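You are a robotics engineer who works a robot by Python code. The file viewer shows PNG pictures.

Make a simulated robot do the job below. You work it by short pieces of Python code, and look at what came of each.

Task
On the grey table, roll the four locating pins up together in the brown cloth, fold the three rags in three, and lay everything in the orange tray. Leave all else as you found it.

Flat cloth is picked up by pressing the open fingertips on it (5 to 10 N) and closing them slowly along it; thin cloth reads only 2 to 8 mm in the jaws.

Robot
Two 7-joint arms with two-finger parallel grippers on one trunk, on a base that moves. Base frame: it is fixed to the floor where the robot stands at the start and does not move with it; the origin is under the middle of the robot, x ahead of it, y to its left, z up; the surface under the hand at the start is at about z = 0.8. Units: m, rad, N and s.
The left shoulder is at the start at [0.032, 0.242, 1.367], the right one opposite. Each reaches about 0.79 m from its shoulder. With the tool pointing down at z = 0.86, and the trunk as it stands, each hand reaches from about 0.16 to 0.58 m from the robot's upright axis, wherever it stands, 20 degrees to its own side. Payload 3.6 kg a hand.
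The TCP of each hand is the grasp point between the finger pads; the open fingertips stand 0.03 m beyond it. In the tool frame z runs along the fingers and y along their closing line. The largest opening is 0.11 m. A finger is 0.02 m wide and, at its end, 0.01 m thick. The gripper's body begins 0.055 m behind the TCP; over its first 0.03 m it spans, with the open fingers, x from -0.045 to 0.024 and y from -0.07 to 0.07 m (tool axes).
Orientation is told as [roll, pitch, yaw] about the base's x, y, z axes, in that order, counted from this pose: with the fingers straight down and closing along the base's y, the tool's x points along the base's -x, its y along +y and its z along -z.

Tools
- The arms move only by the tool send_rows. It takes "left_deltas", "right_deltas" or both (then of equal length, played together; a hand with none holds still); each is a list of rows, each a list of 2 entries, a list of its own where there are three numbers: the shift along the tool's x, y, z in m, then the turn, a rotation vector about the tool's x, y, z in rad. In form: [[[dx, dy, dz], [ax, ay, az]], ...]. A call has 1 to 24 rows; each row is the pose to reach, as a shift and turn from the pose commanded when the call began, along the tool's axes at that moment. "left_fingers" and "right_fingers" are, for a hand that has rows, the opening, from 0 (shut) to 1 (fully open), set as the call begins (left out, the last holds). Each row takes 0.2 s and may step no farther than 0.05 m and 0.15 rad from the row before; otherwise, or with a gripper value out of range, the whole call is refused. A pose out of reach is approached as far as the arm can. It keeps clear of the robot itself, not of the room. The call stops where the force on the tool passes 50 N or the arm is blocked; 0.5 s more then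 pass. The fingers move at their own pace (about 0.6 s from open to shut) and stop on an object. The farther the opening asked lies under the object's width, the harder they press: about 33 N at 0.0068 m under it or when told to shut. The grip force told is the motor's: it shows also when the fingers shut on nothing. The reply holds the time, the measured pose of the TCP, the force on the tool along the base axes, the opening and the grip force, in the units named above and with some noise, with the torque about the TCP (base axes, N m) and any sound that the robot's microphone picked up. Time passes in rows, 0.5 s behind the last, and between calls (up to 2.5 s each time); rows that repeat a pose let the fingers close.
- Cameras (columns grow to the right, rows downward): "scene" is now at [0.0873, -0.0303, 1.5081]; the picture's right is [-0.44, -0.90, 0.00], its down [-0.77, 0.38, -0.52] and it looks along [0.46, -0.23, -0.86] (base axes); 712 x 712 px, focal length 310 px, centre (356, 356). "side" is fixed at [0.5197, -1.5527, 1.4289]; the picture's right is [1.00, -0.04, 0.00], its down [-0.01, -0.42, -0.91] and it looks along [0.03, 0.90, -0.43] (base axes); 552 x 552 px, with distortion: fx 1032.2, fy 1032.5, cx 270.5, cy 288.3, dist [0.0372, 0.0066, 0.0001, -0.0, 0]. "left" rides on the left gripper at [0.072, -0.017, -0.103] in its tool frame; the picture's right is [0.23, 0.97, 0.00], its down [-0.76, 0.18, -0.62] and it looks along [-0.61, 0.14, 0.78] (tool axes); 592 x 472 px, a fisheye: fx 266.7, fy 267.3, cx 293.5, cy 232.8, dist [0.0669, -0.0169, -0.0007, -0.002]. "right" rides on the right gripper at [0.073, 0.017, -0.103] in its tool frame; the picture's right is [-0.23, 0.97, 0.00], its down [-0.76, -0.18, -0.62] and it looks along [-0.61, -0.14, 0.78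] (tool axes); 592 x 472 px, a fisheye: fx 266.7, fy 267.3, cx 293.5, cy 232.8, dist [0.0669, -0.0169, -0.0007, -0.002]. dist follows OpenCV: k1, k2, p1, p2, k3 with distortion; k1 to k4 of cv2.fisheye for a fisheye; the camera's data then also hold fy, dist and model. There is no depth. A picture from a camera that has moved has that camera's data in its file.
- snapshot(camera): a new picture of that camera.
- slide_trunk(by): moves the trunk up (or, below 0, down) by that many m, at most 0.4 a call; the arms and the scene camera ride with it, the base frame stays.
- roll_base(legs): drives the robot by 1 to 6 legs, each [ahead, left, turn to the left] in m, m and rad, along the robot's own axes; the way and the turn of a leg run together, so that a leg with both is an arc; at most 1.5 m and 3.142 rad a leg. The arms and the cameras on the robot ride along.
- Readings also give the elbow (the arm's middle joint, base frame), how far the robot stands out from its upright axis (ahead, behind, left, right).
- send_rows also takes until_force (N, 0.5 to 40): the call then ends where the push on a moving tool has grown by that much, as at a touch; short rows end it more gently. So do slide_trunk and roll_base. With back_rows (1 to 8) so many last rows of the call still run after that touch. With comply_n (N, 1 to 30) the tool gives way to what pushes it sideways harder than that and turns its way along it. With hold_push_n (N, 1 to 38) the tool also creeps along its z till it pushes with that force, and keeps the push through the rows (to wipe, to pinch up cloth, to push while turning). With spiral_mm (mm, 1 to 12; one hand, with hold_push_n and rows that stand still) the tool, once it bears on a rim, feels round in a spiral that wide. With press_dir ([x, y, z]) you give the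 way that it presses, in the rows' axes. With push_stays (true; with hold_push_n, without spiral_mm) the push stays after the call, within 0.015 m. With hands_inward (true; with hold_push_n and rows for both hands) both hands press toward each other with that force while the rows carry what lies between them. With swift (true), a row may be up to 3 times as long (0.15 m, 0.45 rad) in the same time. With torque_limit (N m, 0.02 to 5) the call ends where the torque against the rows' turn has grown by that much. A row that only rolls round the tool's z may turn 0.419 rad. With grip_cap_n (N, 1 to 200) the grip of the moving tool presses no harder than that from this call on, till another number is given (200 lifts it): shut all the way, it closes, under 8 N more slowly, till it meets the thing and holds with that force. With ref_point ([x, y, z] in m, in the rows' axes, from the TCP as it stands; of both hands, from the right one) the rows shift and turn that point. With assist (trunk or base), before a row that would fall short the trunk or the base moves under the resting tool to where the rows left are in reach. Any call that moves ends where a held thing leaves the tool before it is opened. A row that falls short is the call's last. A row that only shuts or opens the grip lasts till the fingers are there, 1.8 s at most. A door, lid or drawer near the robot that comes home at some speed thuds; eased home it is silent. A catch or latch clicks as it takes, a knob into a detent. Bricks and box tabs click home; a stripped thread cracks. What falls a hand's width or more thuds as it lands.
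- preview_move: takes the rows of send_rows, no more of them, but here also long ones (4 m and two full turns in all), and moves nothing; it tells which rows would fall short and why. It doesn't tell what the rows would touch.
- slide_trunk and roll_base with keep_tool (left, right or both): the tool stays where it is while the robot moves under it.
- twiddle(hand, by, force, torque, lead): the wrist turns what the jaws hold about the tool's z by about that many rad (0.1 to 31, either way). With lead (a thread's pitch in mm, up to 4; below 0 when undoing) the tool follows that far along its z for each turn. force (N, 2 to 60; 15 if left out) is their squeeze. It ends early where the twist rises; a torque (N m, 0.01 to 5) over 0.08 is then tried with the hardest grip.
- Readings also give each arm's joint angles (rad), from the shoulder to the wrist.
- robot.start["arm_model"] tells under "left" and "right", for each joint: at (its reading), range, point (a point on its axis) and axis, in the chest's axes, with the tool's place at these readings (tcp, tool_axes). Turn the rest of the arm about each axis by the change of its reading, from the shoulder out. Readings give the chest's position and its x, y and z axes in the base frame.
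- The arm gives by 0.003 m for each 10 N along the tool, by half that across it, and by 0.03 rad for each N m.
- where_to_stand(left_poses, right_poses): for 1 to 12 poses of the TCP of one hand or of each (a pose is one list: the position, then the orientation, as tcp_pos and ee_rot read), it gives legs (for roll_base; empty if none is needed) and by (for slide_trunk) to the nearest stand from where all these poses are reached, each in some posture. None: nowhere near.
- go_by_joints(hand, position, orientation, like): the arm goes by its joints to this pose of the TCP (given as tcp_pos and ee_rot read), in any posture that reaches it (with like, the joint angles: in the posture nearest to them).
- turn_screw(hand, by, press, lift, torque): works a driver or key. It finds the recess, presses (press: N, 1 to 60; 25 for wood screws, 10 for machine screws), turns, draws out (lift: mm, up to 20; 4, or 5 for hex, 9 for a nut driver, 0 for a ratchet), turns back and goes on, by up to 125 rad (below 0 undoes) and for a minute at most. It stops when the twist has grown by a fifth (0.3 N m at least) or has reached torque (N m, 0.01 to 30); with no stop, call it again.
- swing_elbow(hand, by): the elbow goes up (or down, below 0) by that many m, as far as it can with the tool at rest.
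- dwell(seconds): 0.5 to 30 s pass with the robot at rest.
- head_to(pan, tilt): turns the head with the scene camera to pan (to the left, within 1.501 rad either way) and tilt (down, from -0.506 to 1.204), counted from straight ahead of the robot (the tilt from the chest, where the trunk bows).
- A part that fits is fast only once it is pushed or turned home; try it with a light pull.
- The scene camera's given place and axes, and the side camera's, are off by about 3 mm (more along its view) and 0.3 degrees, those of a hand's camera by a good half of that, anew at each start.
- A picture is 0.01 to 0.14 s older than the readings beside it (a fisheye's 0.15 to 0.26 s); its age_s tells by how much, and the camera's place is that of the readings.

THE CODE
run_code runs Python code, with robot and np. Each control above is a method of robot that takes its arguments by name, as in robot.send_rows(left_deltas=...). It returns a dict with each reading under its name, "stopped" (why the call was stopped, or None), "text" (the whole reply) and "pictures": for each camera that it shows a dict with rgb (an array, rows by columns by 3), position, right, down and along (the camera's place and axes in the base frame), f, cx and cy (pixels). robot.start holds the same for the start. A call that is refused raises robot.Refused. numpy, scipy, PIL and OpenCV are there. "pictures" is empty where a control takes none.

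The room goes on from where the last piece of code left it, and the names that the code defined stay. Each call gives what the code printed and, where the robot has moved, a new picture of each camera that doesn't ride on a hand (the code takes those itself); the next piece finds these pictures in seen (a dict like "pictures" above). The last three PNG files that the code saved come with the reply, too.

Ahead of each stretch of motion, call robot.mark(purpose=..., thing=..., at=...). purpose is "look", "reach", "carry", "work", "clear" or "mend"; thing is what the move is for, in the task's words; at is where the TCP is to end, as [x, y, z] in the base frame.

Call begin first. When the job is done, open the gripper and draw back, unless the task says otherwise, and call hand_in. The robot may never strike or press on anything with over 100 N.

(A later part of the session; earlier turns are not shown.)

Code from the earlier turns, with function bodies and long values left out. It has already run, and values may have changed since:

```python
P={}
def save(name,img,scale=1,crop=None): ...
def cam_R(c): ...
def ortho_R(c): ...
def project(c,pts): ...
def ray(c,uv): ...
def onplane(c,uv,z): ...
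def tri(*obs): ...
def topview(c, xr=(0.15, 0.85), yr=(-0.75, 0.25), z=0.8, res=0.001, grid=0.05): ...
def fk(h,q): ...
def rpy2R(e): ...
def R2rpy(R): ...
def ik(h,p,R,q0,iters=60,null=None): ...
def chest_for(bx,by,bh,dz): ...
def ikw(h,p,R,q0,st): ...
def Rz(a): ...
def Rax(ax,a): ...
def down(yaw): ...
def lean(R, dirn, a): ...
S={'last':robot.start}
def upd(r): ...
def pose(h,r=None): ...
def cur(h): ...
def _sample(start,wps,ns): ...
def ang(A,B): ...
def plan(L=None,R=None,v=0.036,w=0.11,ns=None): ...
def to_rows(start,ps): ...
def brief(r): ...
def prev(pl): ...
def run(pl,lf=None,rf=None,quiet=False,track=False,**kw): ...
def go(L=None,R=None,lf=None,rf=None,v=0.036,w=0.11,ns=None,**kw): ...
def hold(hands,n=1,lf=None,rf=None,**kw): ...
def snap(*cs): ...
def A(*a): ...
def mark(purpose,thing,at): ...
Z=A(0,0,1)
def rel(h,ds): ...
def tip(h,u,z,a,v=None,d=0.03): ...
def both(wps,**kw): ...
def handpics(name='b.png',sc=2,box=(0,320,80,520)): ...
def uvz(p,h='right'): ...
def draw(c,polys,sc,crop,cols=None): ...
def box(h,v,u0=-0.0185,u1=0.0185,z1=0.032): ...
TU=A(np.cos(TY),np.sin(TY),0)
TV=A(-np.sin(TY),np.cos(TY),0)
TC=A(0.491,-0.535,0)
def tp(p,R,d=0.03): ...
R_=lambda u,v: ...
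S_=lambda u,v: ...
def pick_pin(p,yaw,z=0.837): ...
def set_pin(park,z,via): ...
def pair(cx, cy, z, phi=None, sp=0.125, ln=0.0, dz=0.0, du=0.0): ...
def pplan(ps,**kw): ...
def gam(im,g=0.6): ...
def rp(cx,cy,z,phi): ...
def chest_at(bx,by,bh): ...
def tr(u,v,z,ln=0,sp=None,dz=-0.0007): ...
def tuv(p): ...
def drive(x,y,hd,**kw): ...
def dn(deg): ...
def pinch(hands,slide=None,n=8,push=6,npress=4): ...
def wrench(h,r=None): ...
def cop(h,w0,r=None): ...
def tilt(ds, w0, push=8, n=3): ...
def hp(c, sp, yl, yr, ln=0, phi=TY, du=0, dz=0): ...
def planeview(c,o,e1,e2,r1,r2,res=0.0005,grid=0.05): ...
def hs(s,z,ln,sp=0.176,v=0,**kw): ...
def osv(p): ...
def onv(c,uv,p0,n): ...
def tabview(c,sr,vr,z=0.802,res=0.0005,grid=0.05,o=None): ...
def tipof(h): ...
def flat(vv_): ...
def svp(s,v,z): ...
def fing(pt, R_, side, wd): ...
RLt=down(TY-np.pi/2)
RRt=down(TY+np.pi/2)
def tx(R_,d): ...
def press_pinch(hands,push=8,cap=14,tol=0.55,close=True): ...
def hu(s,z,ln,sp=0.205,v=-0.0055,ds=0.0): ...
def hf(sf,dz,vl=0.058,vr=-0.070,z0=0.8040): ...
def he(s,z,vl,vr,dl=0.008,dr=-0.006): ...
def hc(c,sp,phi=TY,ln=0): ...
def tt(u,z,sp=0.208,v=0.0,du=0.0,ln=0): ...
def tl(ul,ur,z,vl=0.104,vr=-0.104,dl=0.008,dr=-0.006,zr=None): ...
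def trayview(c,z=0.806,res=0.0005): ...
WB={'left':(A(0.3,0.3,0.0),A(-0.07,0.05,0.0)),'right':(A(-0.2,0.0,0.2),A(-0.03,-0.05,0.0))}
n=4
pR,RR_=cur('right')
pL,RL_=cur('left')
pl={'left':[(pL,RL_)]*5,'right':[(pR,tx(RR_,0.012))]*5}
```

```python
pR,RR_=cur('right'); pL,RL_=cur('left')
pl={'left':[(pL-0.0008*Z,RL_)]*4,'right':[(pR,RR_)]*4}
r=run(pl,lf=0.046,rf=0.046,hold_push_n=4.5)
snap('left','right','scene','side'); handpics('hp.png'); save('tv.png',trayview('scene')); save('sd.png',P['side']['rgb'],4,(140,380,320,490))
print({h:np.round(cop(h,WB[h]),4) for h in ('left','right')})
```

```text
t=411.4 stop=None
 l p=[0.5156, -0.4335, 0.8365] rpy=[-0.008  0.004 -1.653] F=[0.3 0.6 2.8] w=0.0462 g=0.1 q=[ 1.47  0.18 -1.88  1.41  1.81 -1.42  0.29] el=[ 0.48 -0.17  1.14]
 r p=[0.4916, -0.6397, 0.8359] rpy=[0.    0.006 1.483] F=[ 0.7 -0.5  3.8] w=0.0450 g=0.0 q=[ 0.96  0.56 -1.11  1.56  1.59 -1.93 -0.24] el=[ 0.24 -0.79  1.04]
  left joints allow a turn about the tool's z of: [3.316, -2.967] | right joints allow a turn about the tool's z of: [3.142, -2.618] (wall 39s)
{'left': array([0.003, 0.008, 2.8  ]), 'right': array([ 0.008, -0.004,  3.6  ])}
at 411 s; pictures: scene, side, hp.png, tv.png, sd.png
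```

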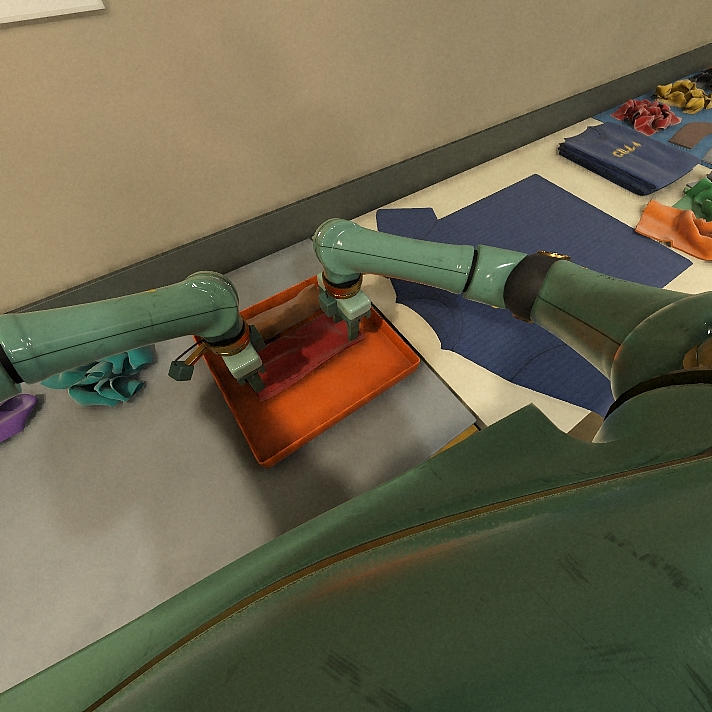

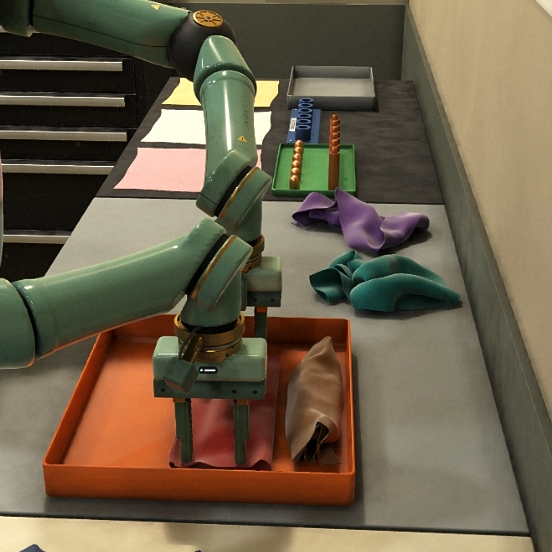

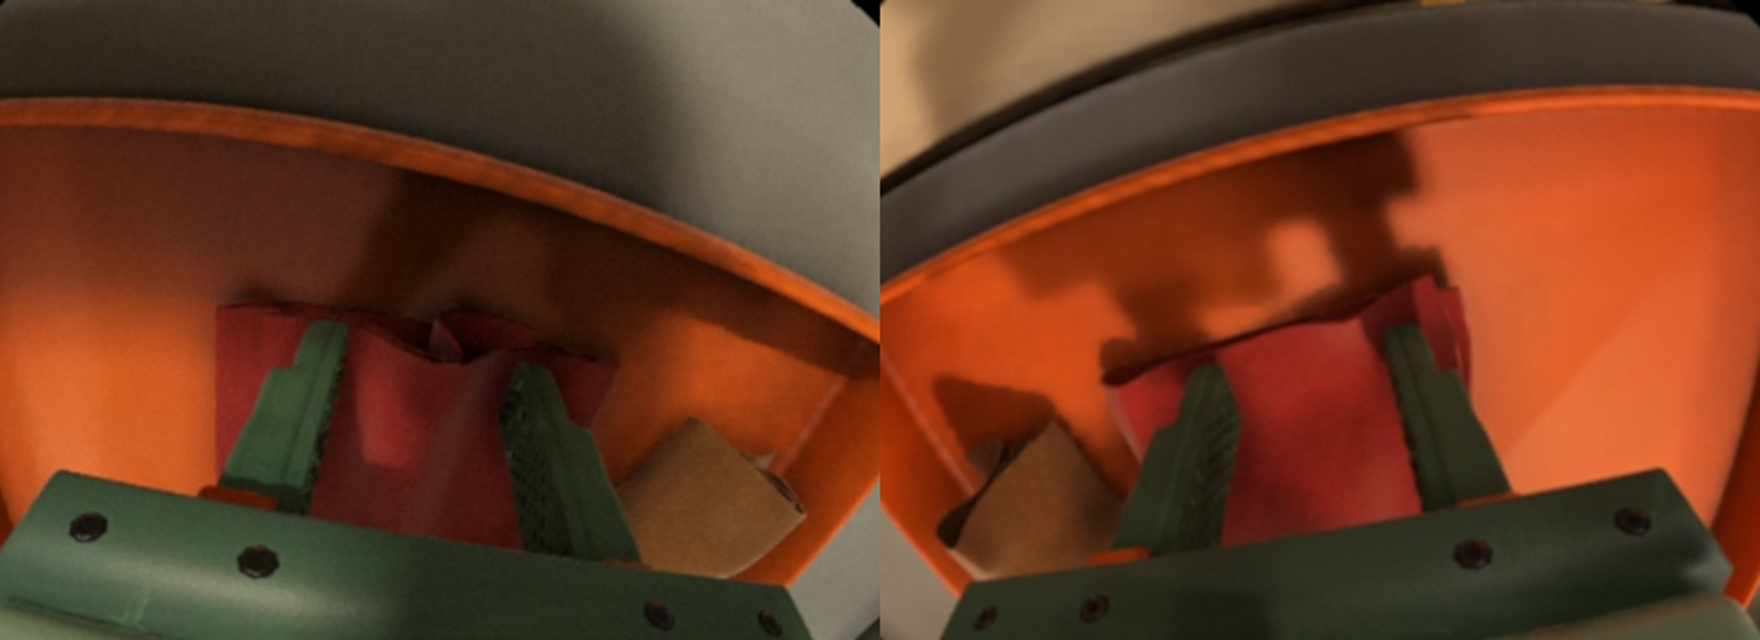

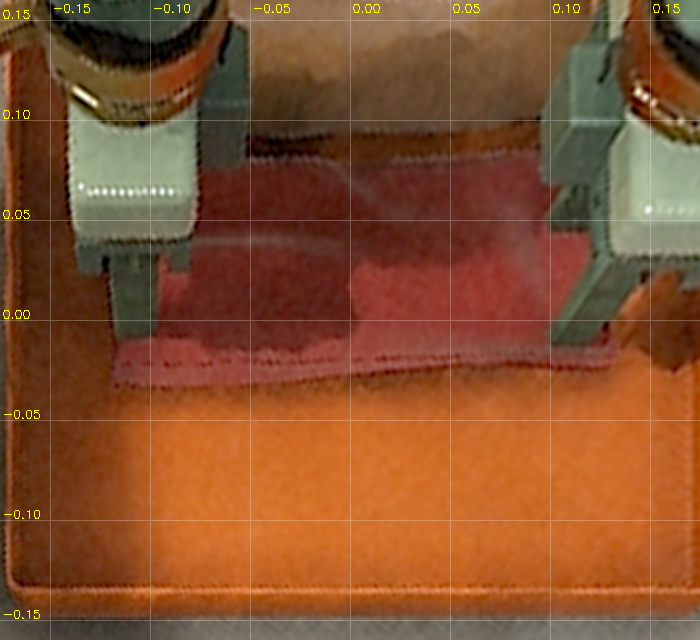

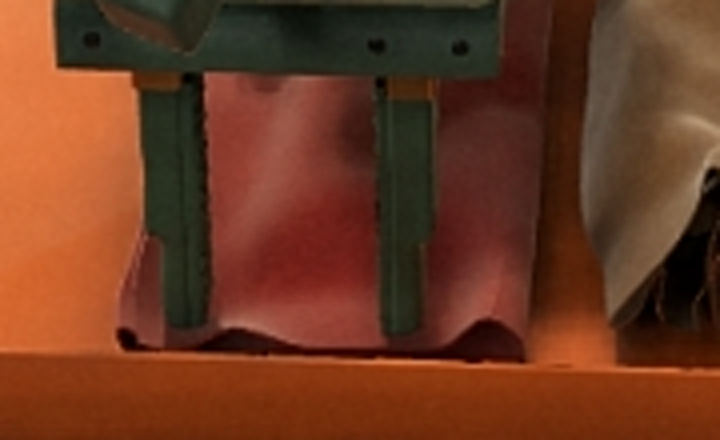

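```python
save('l.png',gam(P['left']['rgb'],0.6),6,(170,130,410,250))
save('r.png',gam(P['right']['rgb'],0.6),6,(170,120,410,240))
a=tabview(P['left'],(-0.08,0.11),(0.05,0.16),z=0.806,res=0.00025,o=A(TC[0],TC[1],0)); b=tabview(P['right'],(-0.08,0.11),(-0.16,-0.05),z=0.806,res=0.00025,o=A(TC[0],TC[1],0))
save('ab.png',gam(np.hstack([a,b]),0.7))
```

```text
at 411 s; pictures: l.png, r.png, ab.png
```

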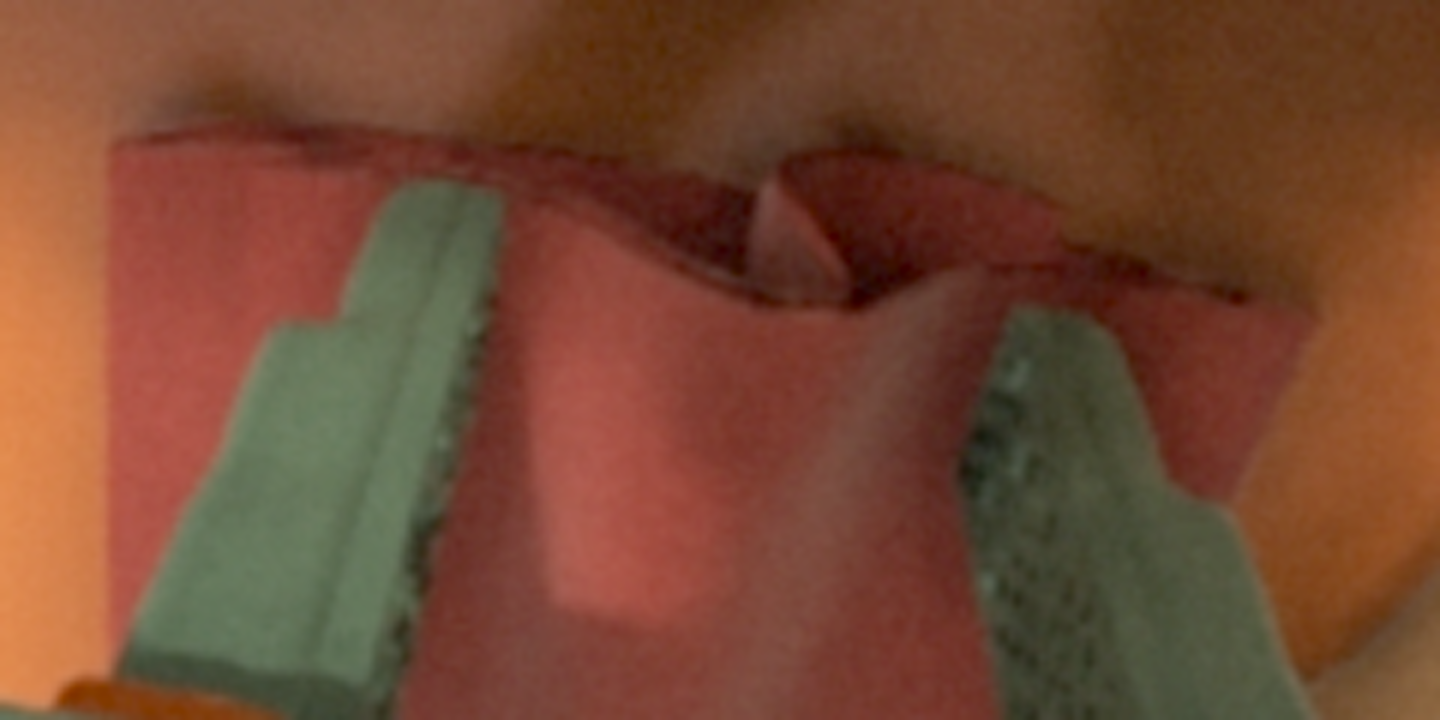

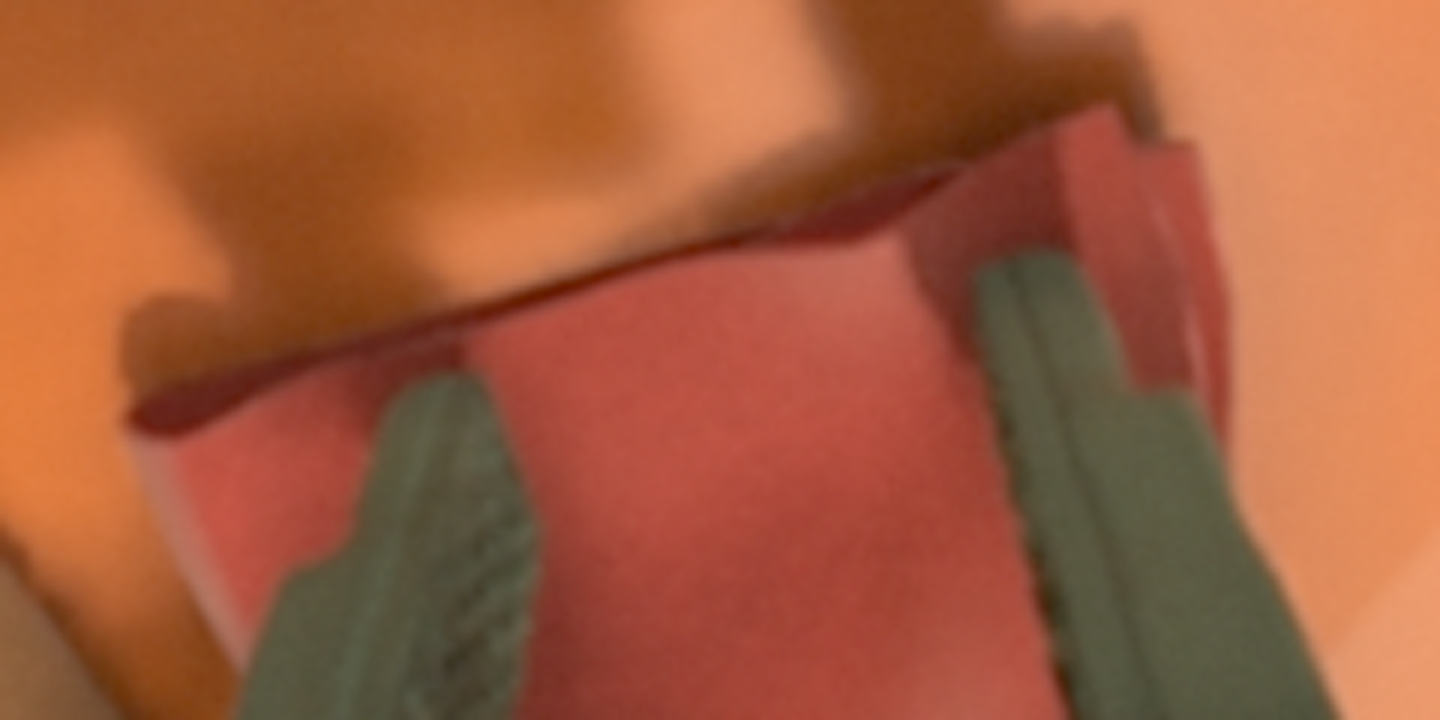

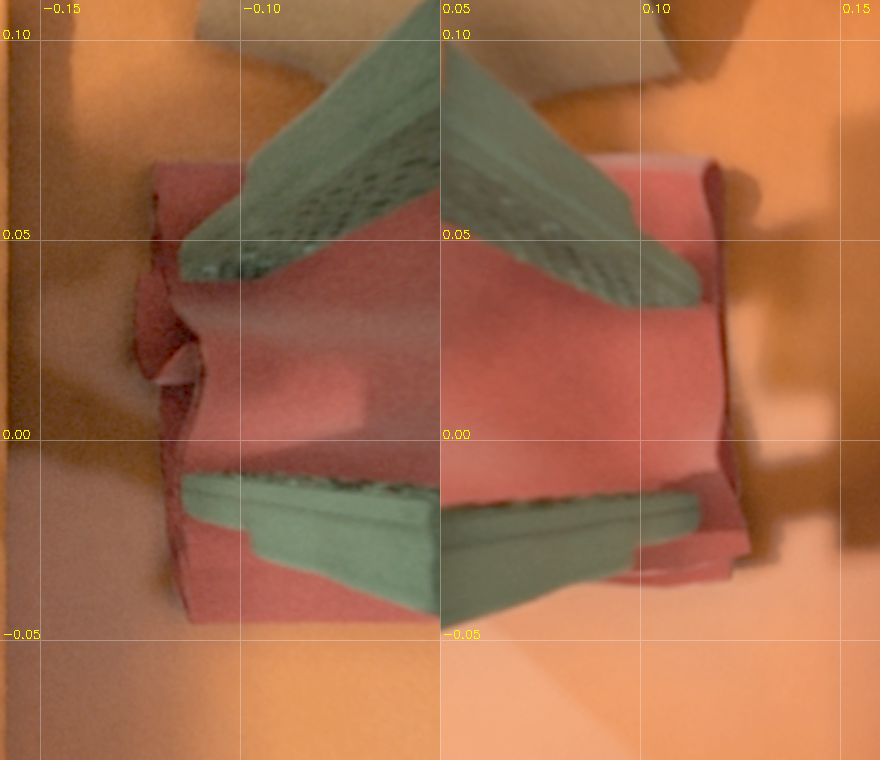

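```python
mark('clear','red rag',cur('right')[0]+0.04*Z)
r=go(rel('left',[(0,0,0.012),(0,0,0.04)]),rel('right',[(0,0,0.012),(0,0,0.04)]),ns=[1,1])
snap('left','right','scene','side'); handpics('hp.png'); save('tv.png',trayview('scene')); save('sd.png',P['side']['rgb'],4,(140,330,360,490))
```

```text
t=412.3 stop=None
 l p=[0.5151, -0.4334, 0.876] rpy=[-0.008  0.002 -1.653] F=[0.1 0.5 0.1] w=0.0464 g=0.0 q=[ 1.55  0.21 -1.86  1.49  1.88 -1.48  0.34] el=[ 0.49 -0.16  1.16]
 r p=[0.4912, -0.6406, 0.8739] rpy=[0.002 0.007 1.484] F=[0. 0. 0.] w=0.0455 g=0.1 q=[ 1.03  0.59 -1.12  1.63  1.71 -2.02 -0.15] el=[ 0.25 -0.8   1.06]
  left joints allow a turn about the tool's z of: [3.316, -2.967] | right joints allow a turn about the tool's z of: [3.142, -2.793] (wall 5s)
at 412 s; pictures: scene, side, hp.png, tv.png, sd.png
```

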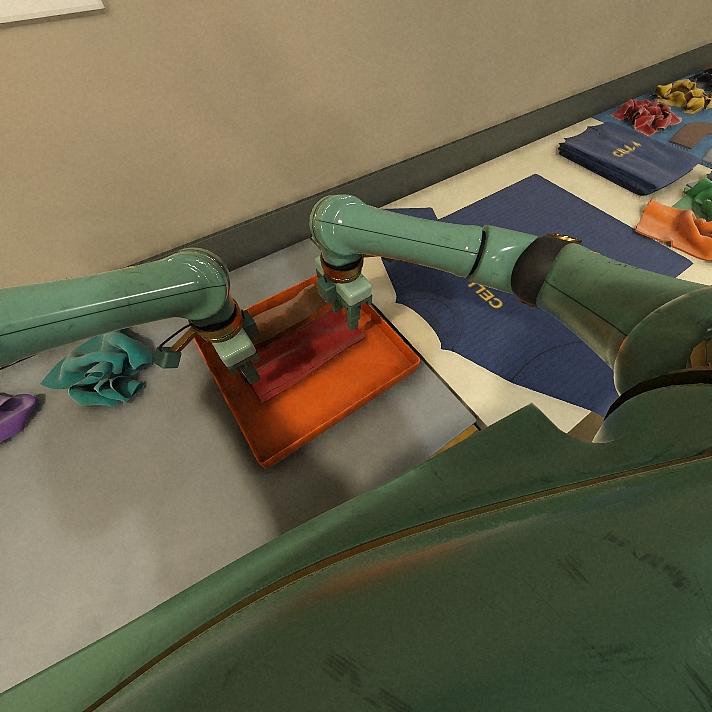

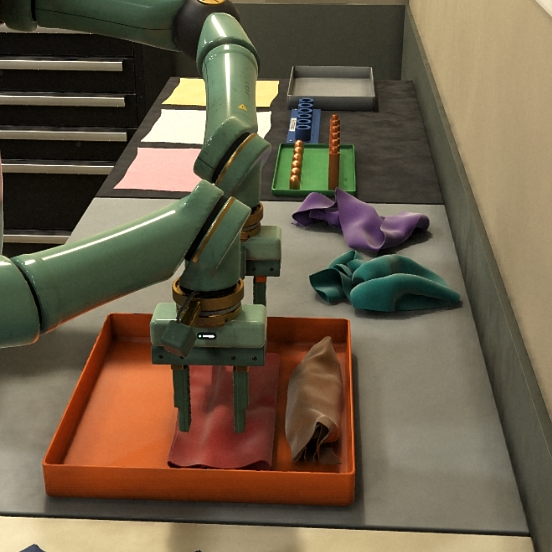

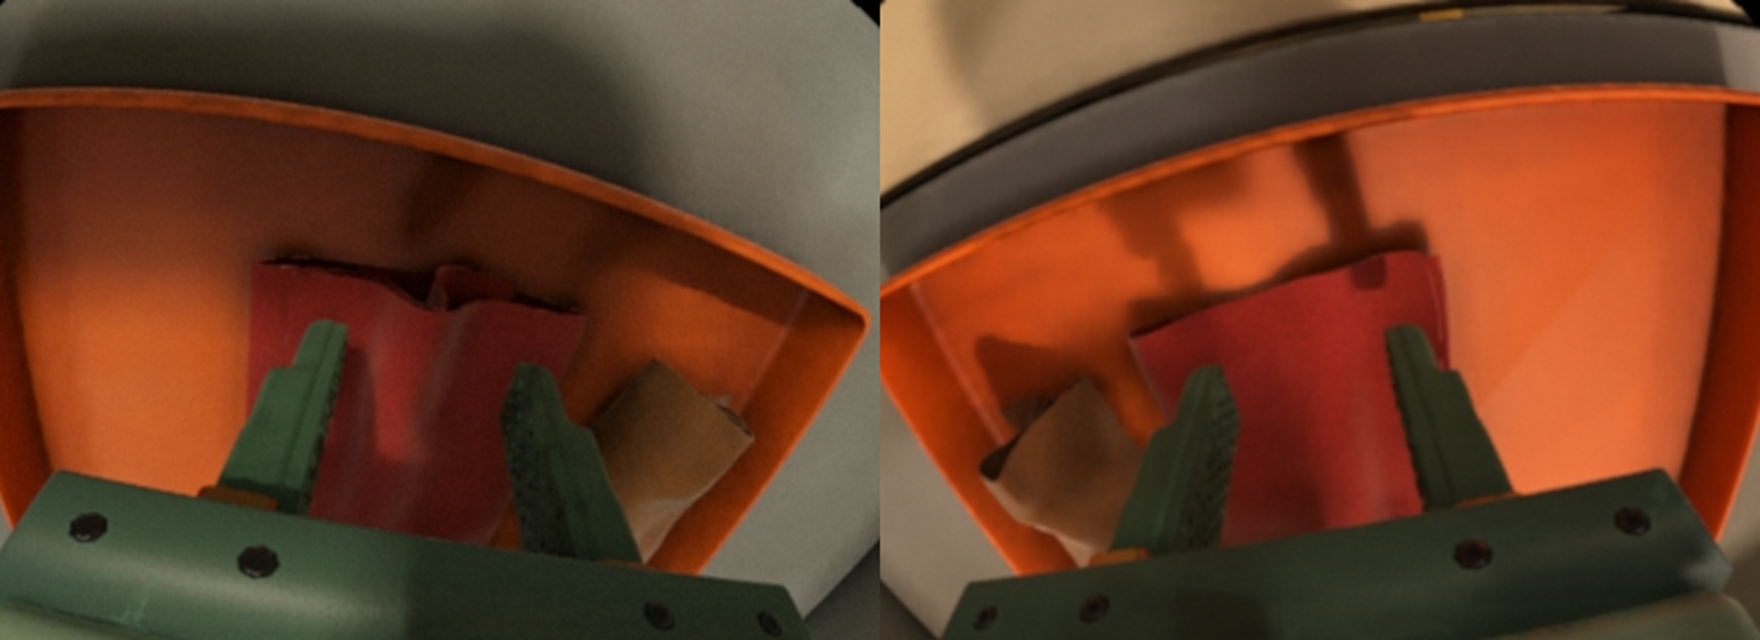

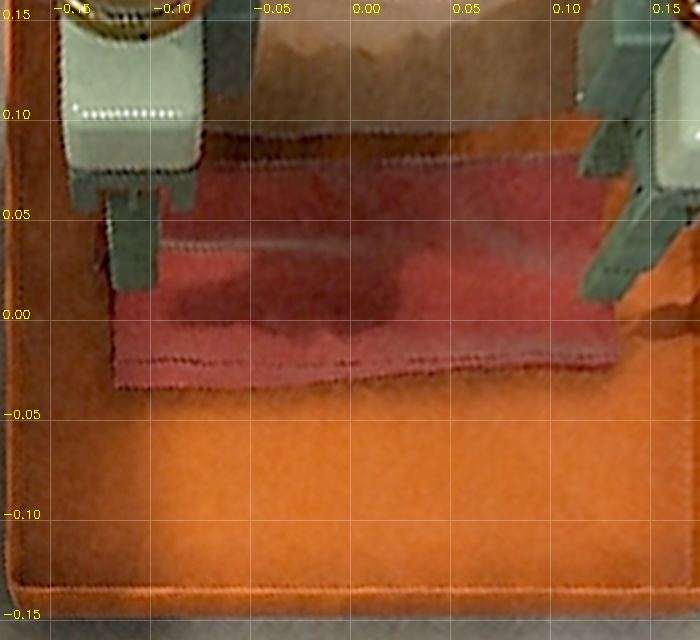

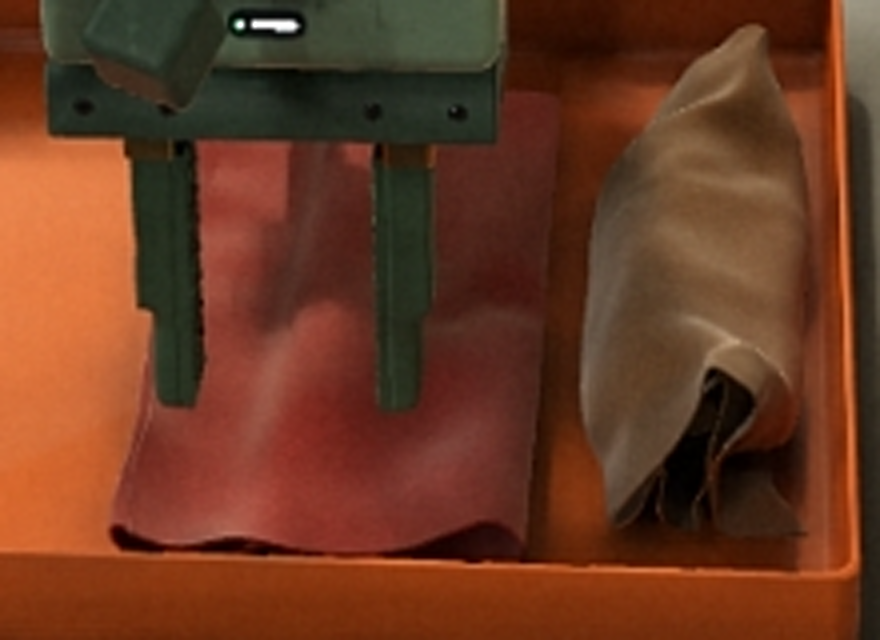

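```python
save('l.png',gam(P['left']['rgb'],0.55),7,(190,110,390,220))
a=tabview(P['left'],(-0.07,0.10),(0.0,0.16),z=0.806,res=0.0002,o=A(TC[0],TC[1],0),)
save('a.png',gam(a,0.6))
b=tabview(P['right'],(-0.07,0.10),(-0.16,0.0),z=0.806,res=0.0002,o=A(TC[0],TC[1],0),)
save('b.png',gam(b,0.7))
```

```text
at 412 s; pictures: l.png, a.png, b.png
```

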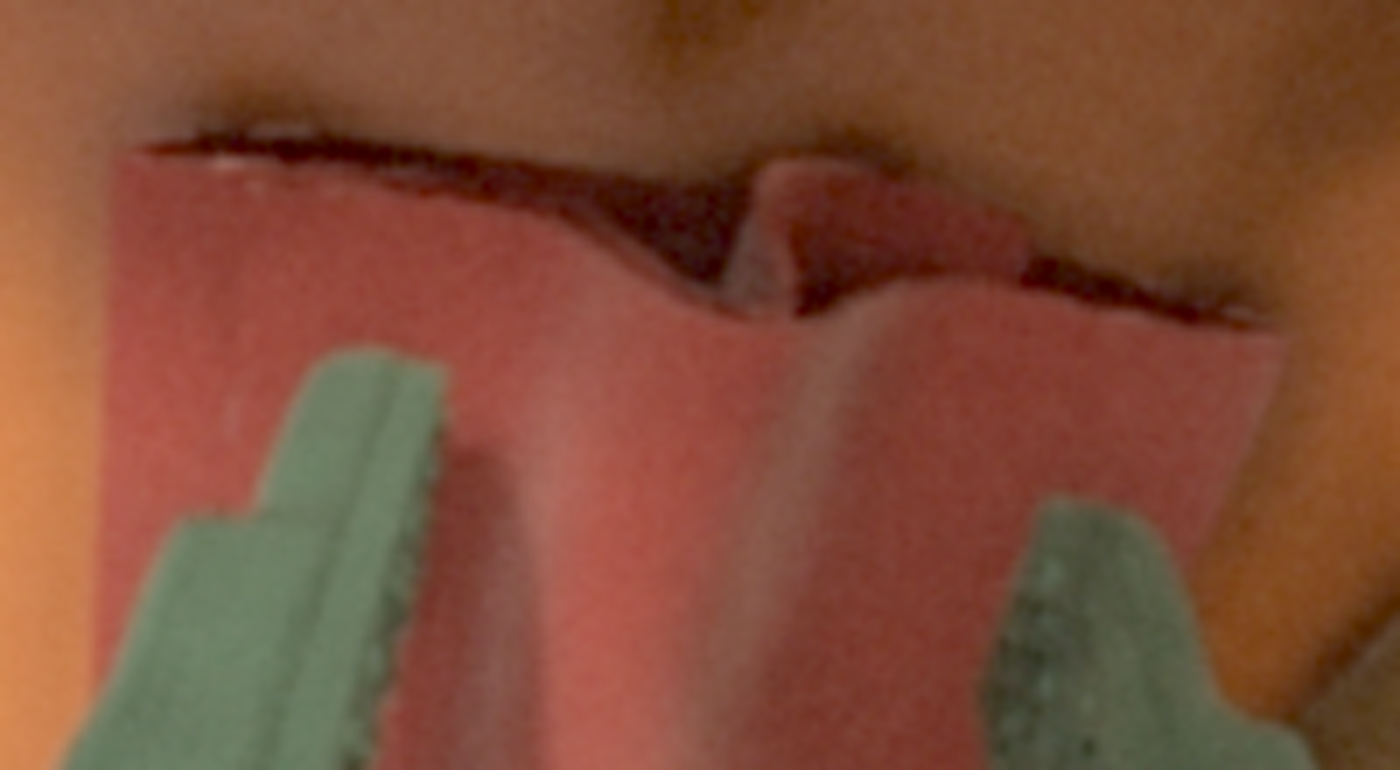

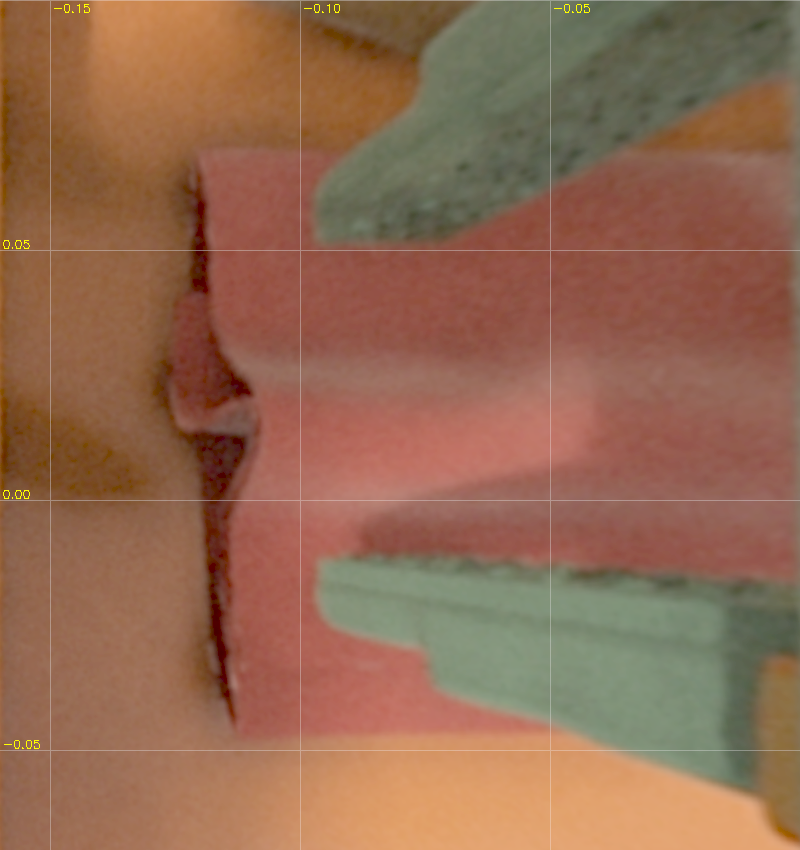

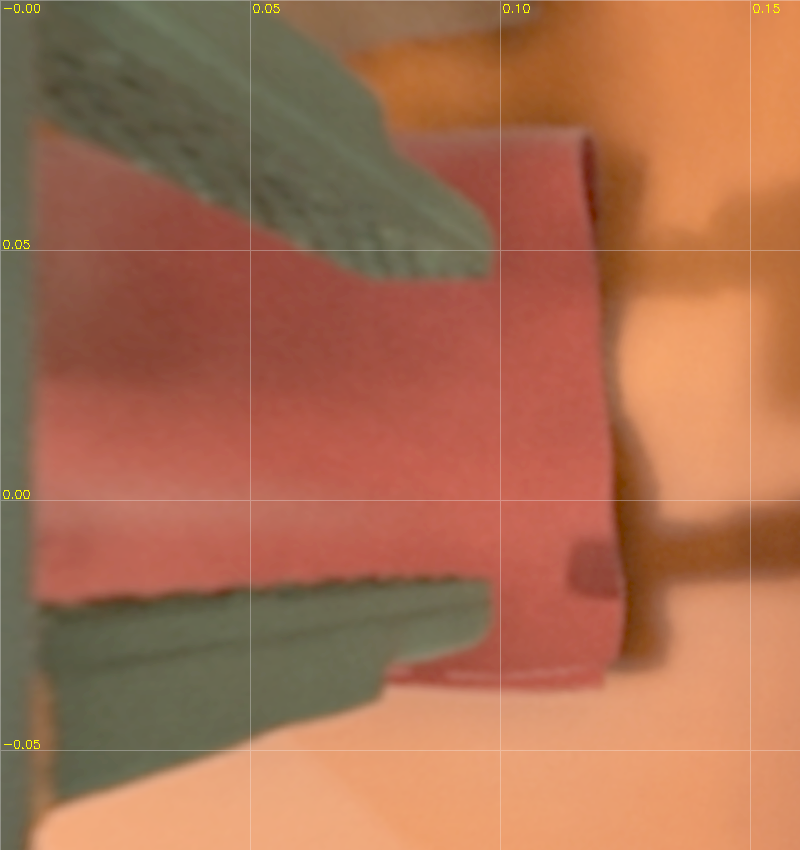

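```python
c0=A(TC[0],TC[1],0)
def tpt(u,v,z): return c0+u*TU+v*TV+z*Z
Lw=[tp(tpt(-0.022,0.124,0.826),tx(RLt,0.008)),tp(tpt(-0.030,0.128,0.8058),tx(RLt,0.008))]
Rw=[tp(tpt(0.010,-0.085,0.826),tx(RRt,-0.004)),tp(tpt(0.010,-0.08,0.8066),tx(RRt,-0.004))]
mark('reach','red rag',Lw[-1][0])
r=go(Lw,Rw,ns=[2,2])
snap('left'); 
a=tabview(P['left'],(-0.07,0.10),(0.0,0.16),z=0.806,res=0.0002,o=A(TC[0],TC[1],0),)
save('a.png',gam(a,0.6)); save('l.png',gam(P['left']['rgb'],0.55),6,(170,130,430,290))
print(tuv(pose('left')[0]))
```

```text
t=413.6 stop=None
 l p=[0.4723, -0.4048, 0.8342] rpy=[-0.014 -0.004 -1.66 ] F=[ 0.5  0.4 -0.1] w=0.0464 g=0.0 q=[ 1.47  0.28 -1.92  1.66  1.72 -1.4   0.44] el=[ 0.48 -0.14  1.14]
 r p=[0.4946, -0.6147, 0.8368] rpy=[-0.002 -0.002  1.484] F=[-0.2 -0.2  0.8] w=0.0455 g=0.0 q=[ 0.98  0.51 -1.14  1.56  1.59 -1.94 -0.19] el=[ 0.25 -0.77  1.04]
  left joints allow a turn about the tool's z of: [3.491, -2.618] | right joints allow a turn about the tool's z of: [3.142, -2.793] (wall 4s)
[-0.03   0.128]
at 414 s; pictures: scene, side, a.png, l.png
```

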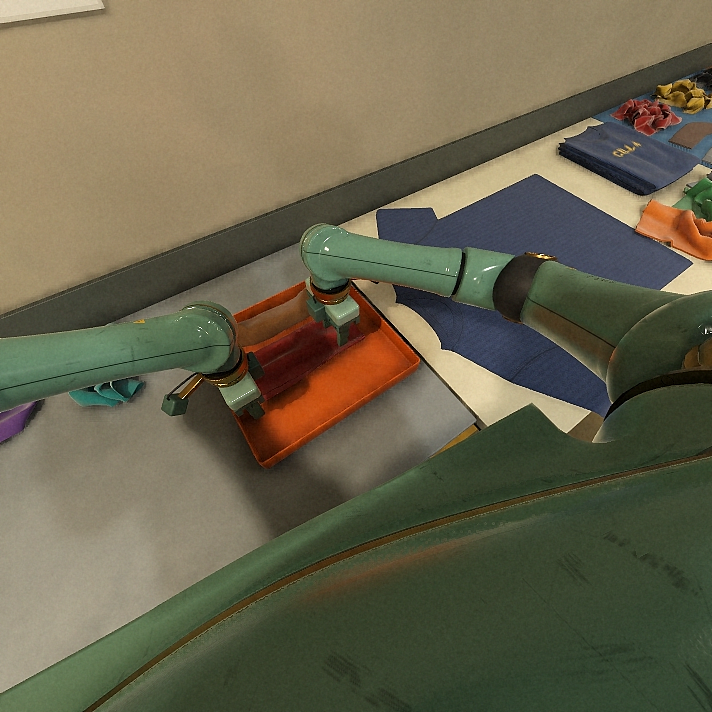

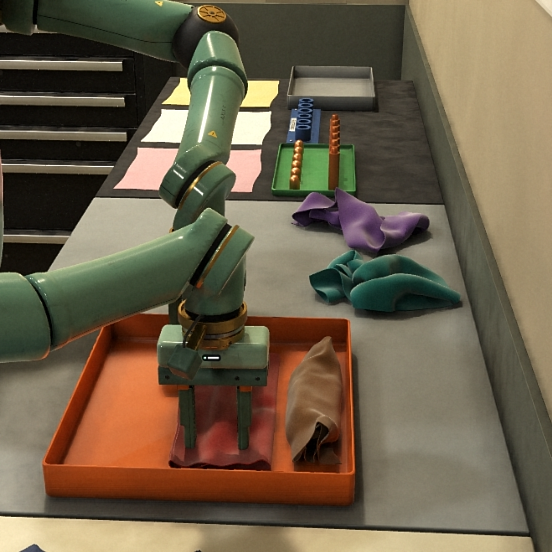

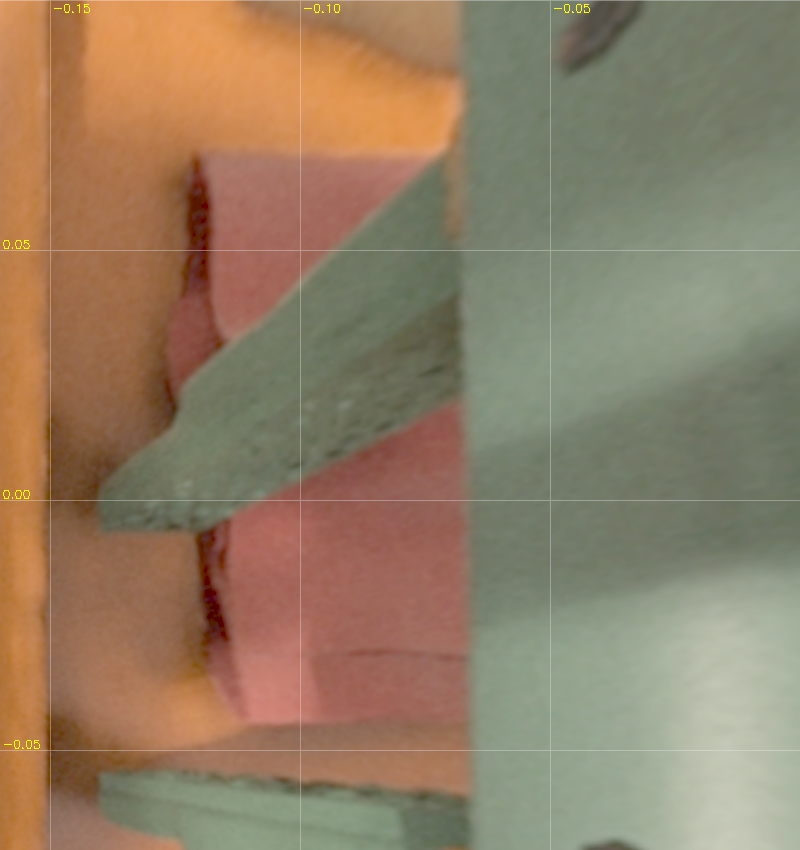

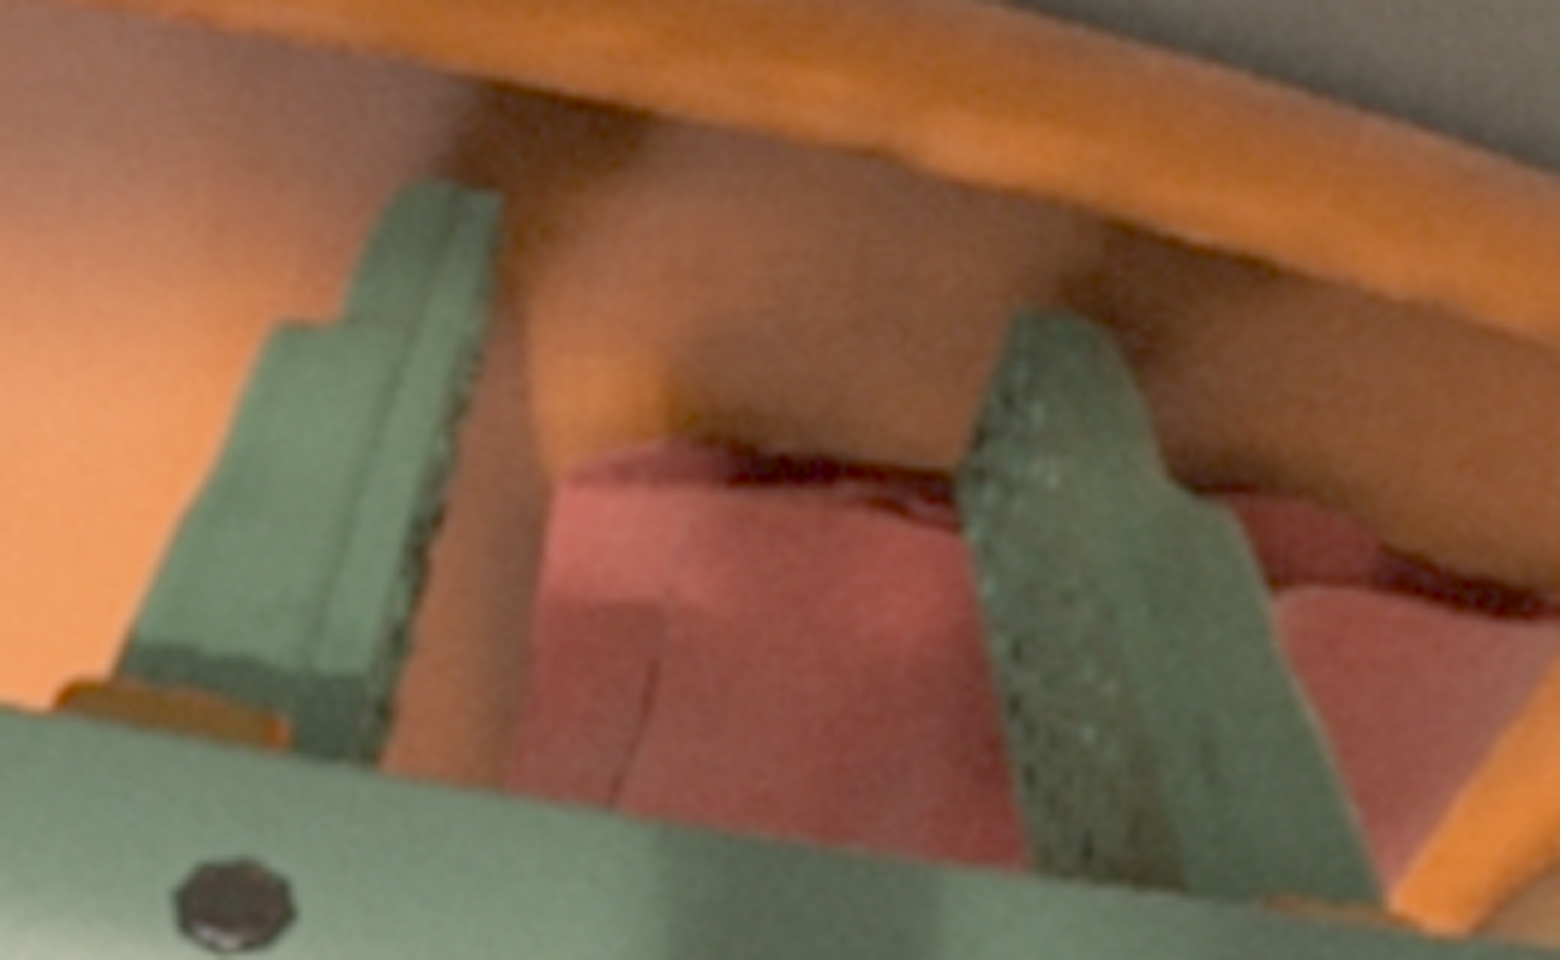

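```python
Lw=[tp(tpt(-0.018,0.127,0.8058),tx(RLt,0.008)),tp(tpt(0.012,0.1275,0.8058),tx(RLt,0.008))]
Rw=[tp(tpt(0.010,-0.08,0.8059),tx(RRt,-0.004))]*2
mark('work','red rag',Lw[-1][0])
r=go(Lw,Rw,ns=[2,4])
snap('left','scene'); 
a=tabview(P['left'],(-0.07,0.10),(0.0,0.16),z=0.806,res=0.0002,o=A(TC[0],TC[1],0),)
save('a.png',gam(a,0.6)); save('l.png',gam(P['left']['rgb'],0.55),6,(170,130,430,290)); save('tv.png',trayview('scene'))
print(tuv(pose('left')[0]))
```

```text
t=415.2 stop=None
 l p=[0.514, -0.4087, 0.8368] rpy=[-0.004 -0.002 -1.66 ] F=[ 0.3  0.3 -0.4] w=0.0464 g=0.1 q=[ 1.47  0.26 -1.88  1.51  1.77 -1.41  0.3 ] el=[ 0.48 -0.14  1.14]
 r p=[0.4946, -0.615, 0.8368] rpy=[-0.002 -0.002  1.484] F=[-0.2 -0.1  0.9] w=0.0455 g=0.0 q=[ 0.98  0.51 -1.14  1.56  1.59 -1.94 -0.19] el=[ 0.25 -0.78  1.04]
  left joints allow a turn about the tool's z of: [3.316, -2.967] | right joints allow a turn about the tool's z of: [3.142, -2.793] (wall 8s)
[0.012 0.128]
at 415 s; pictures: scene, side, a.png, l.png, tv.png
```

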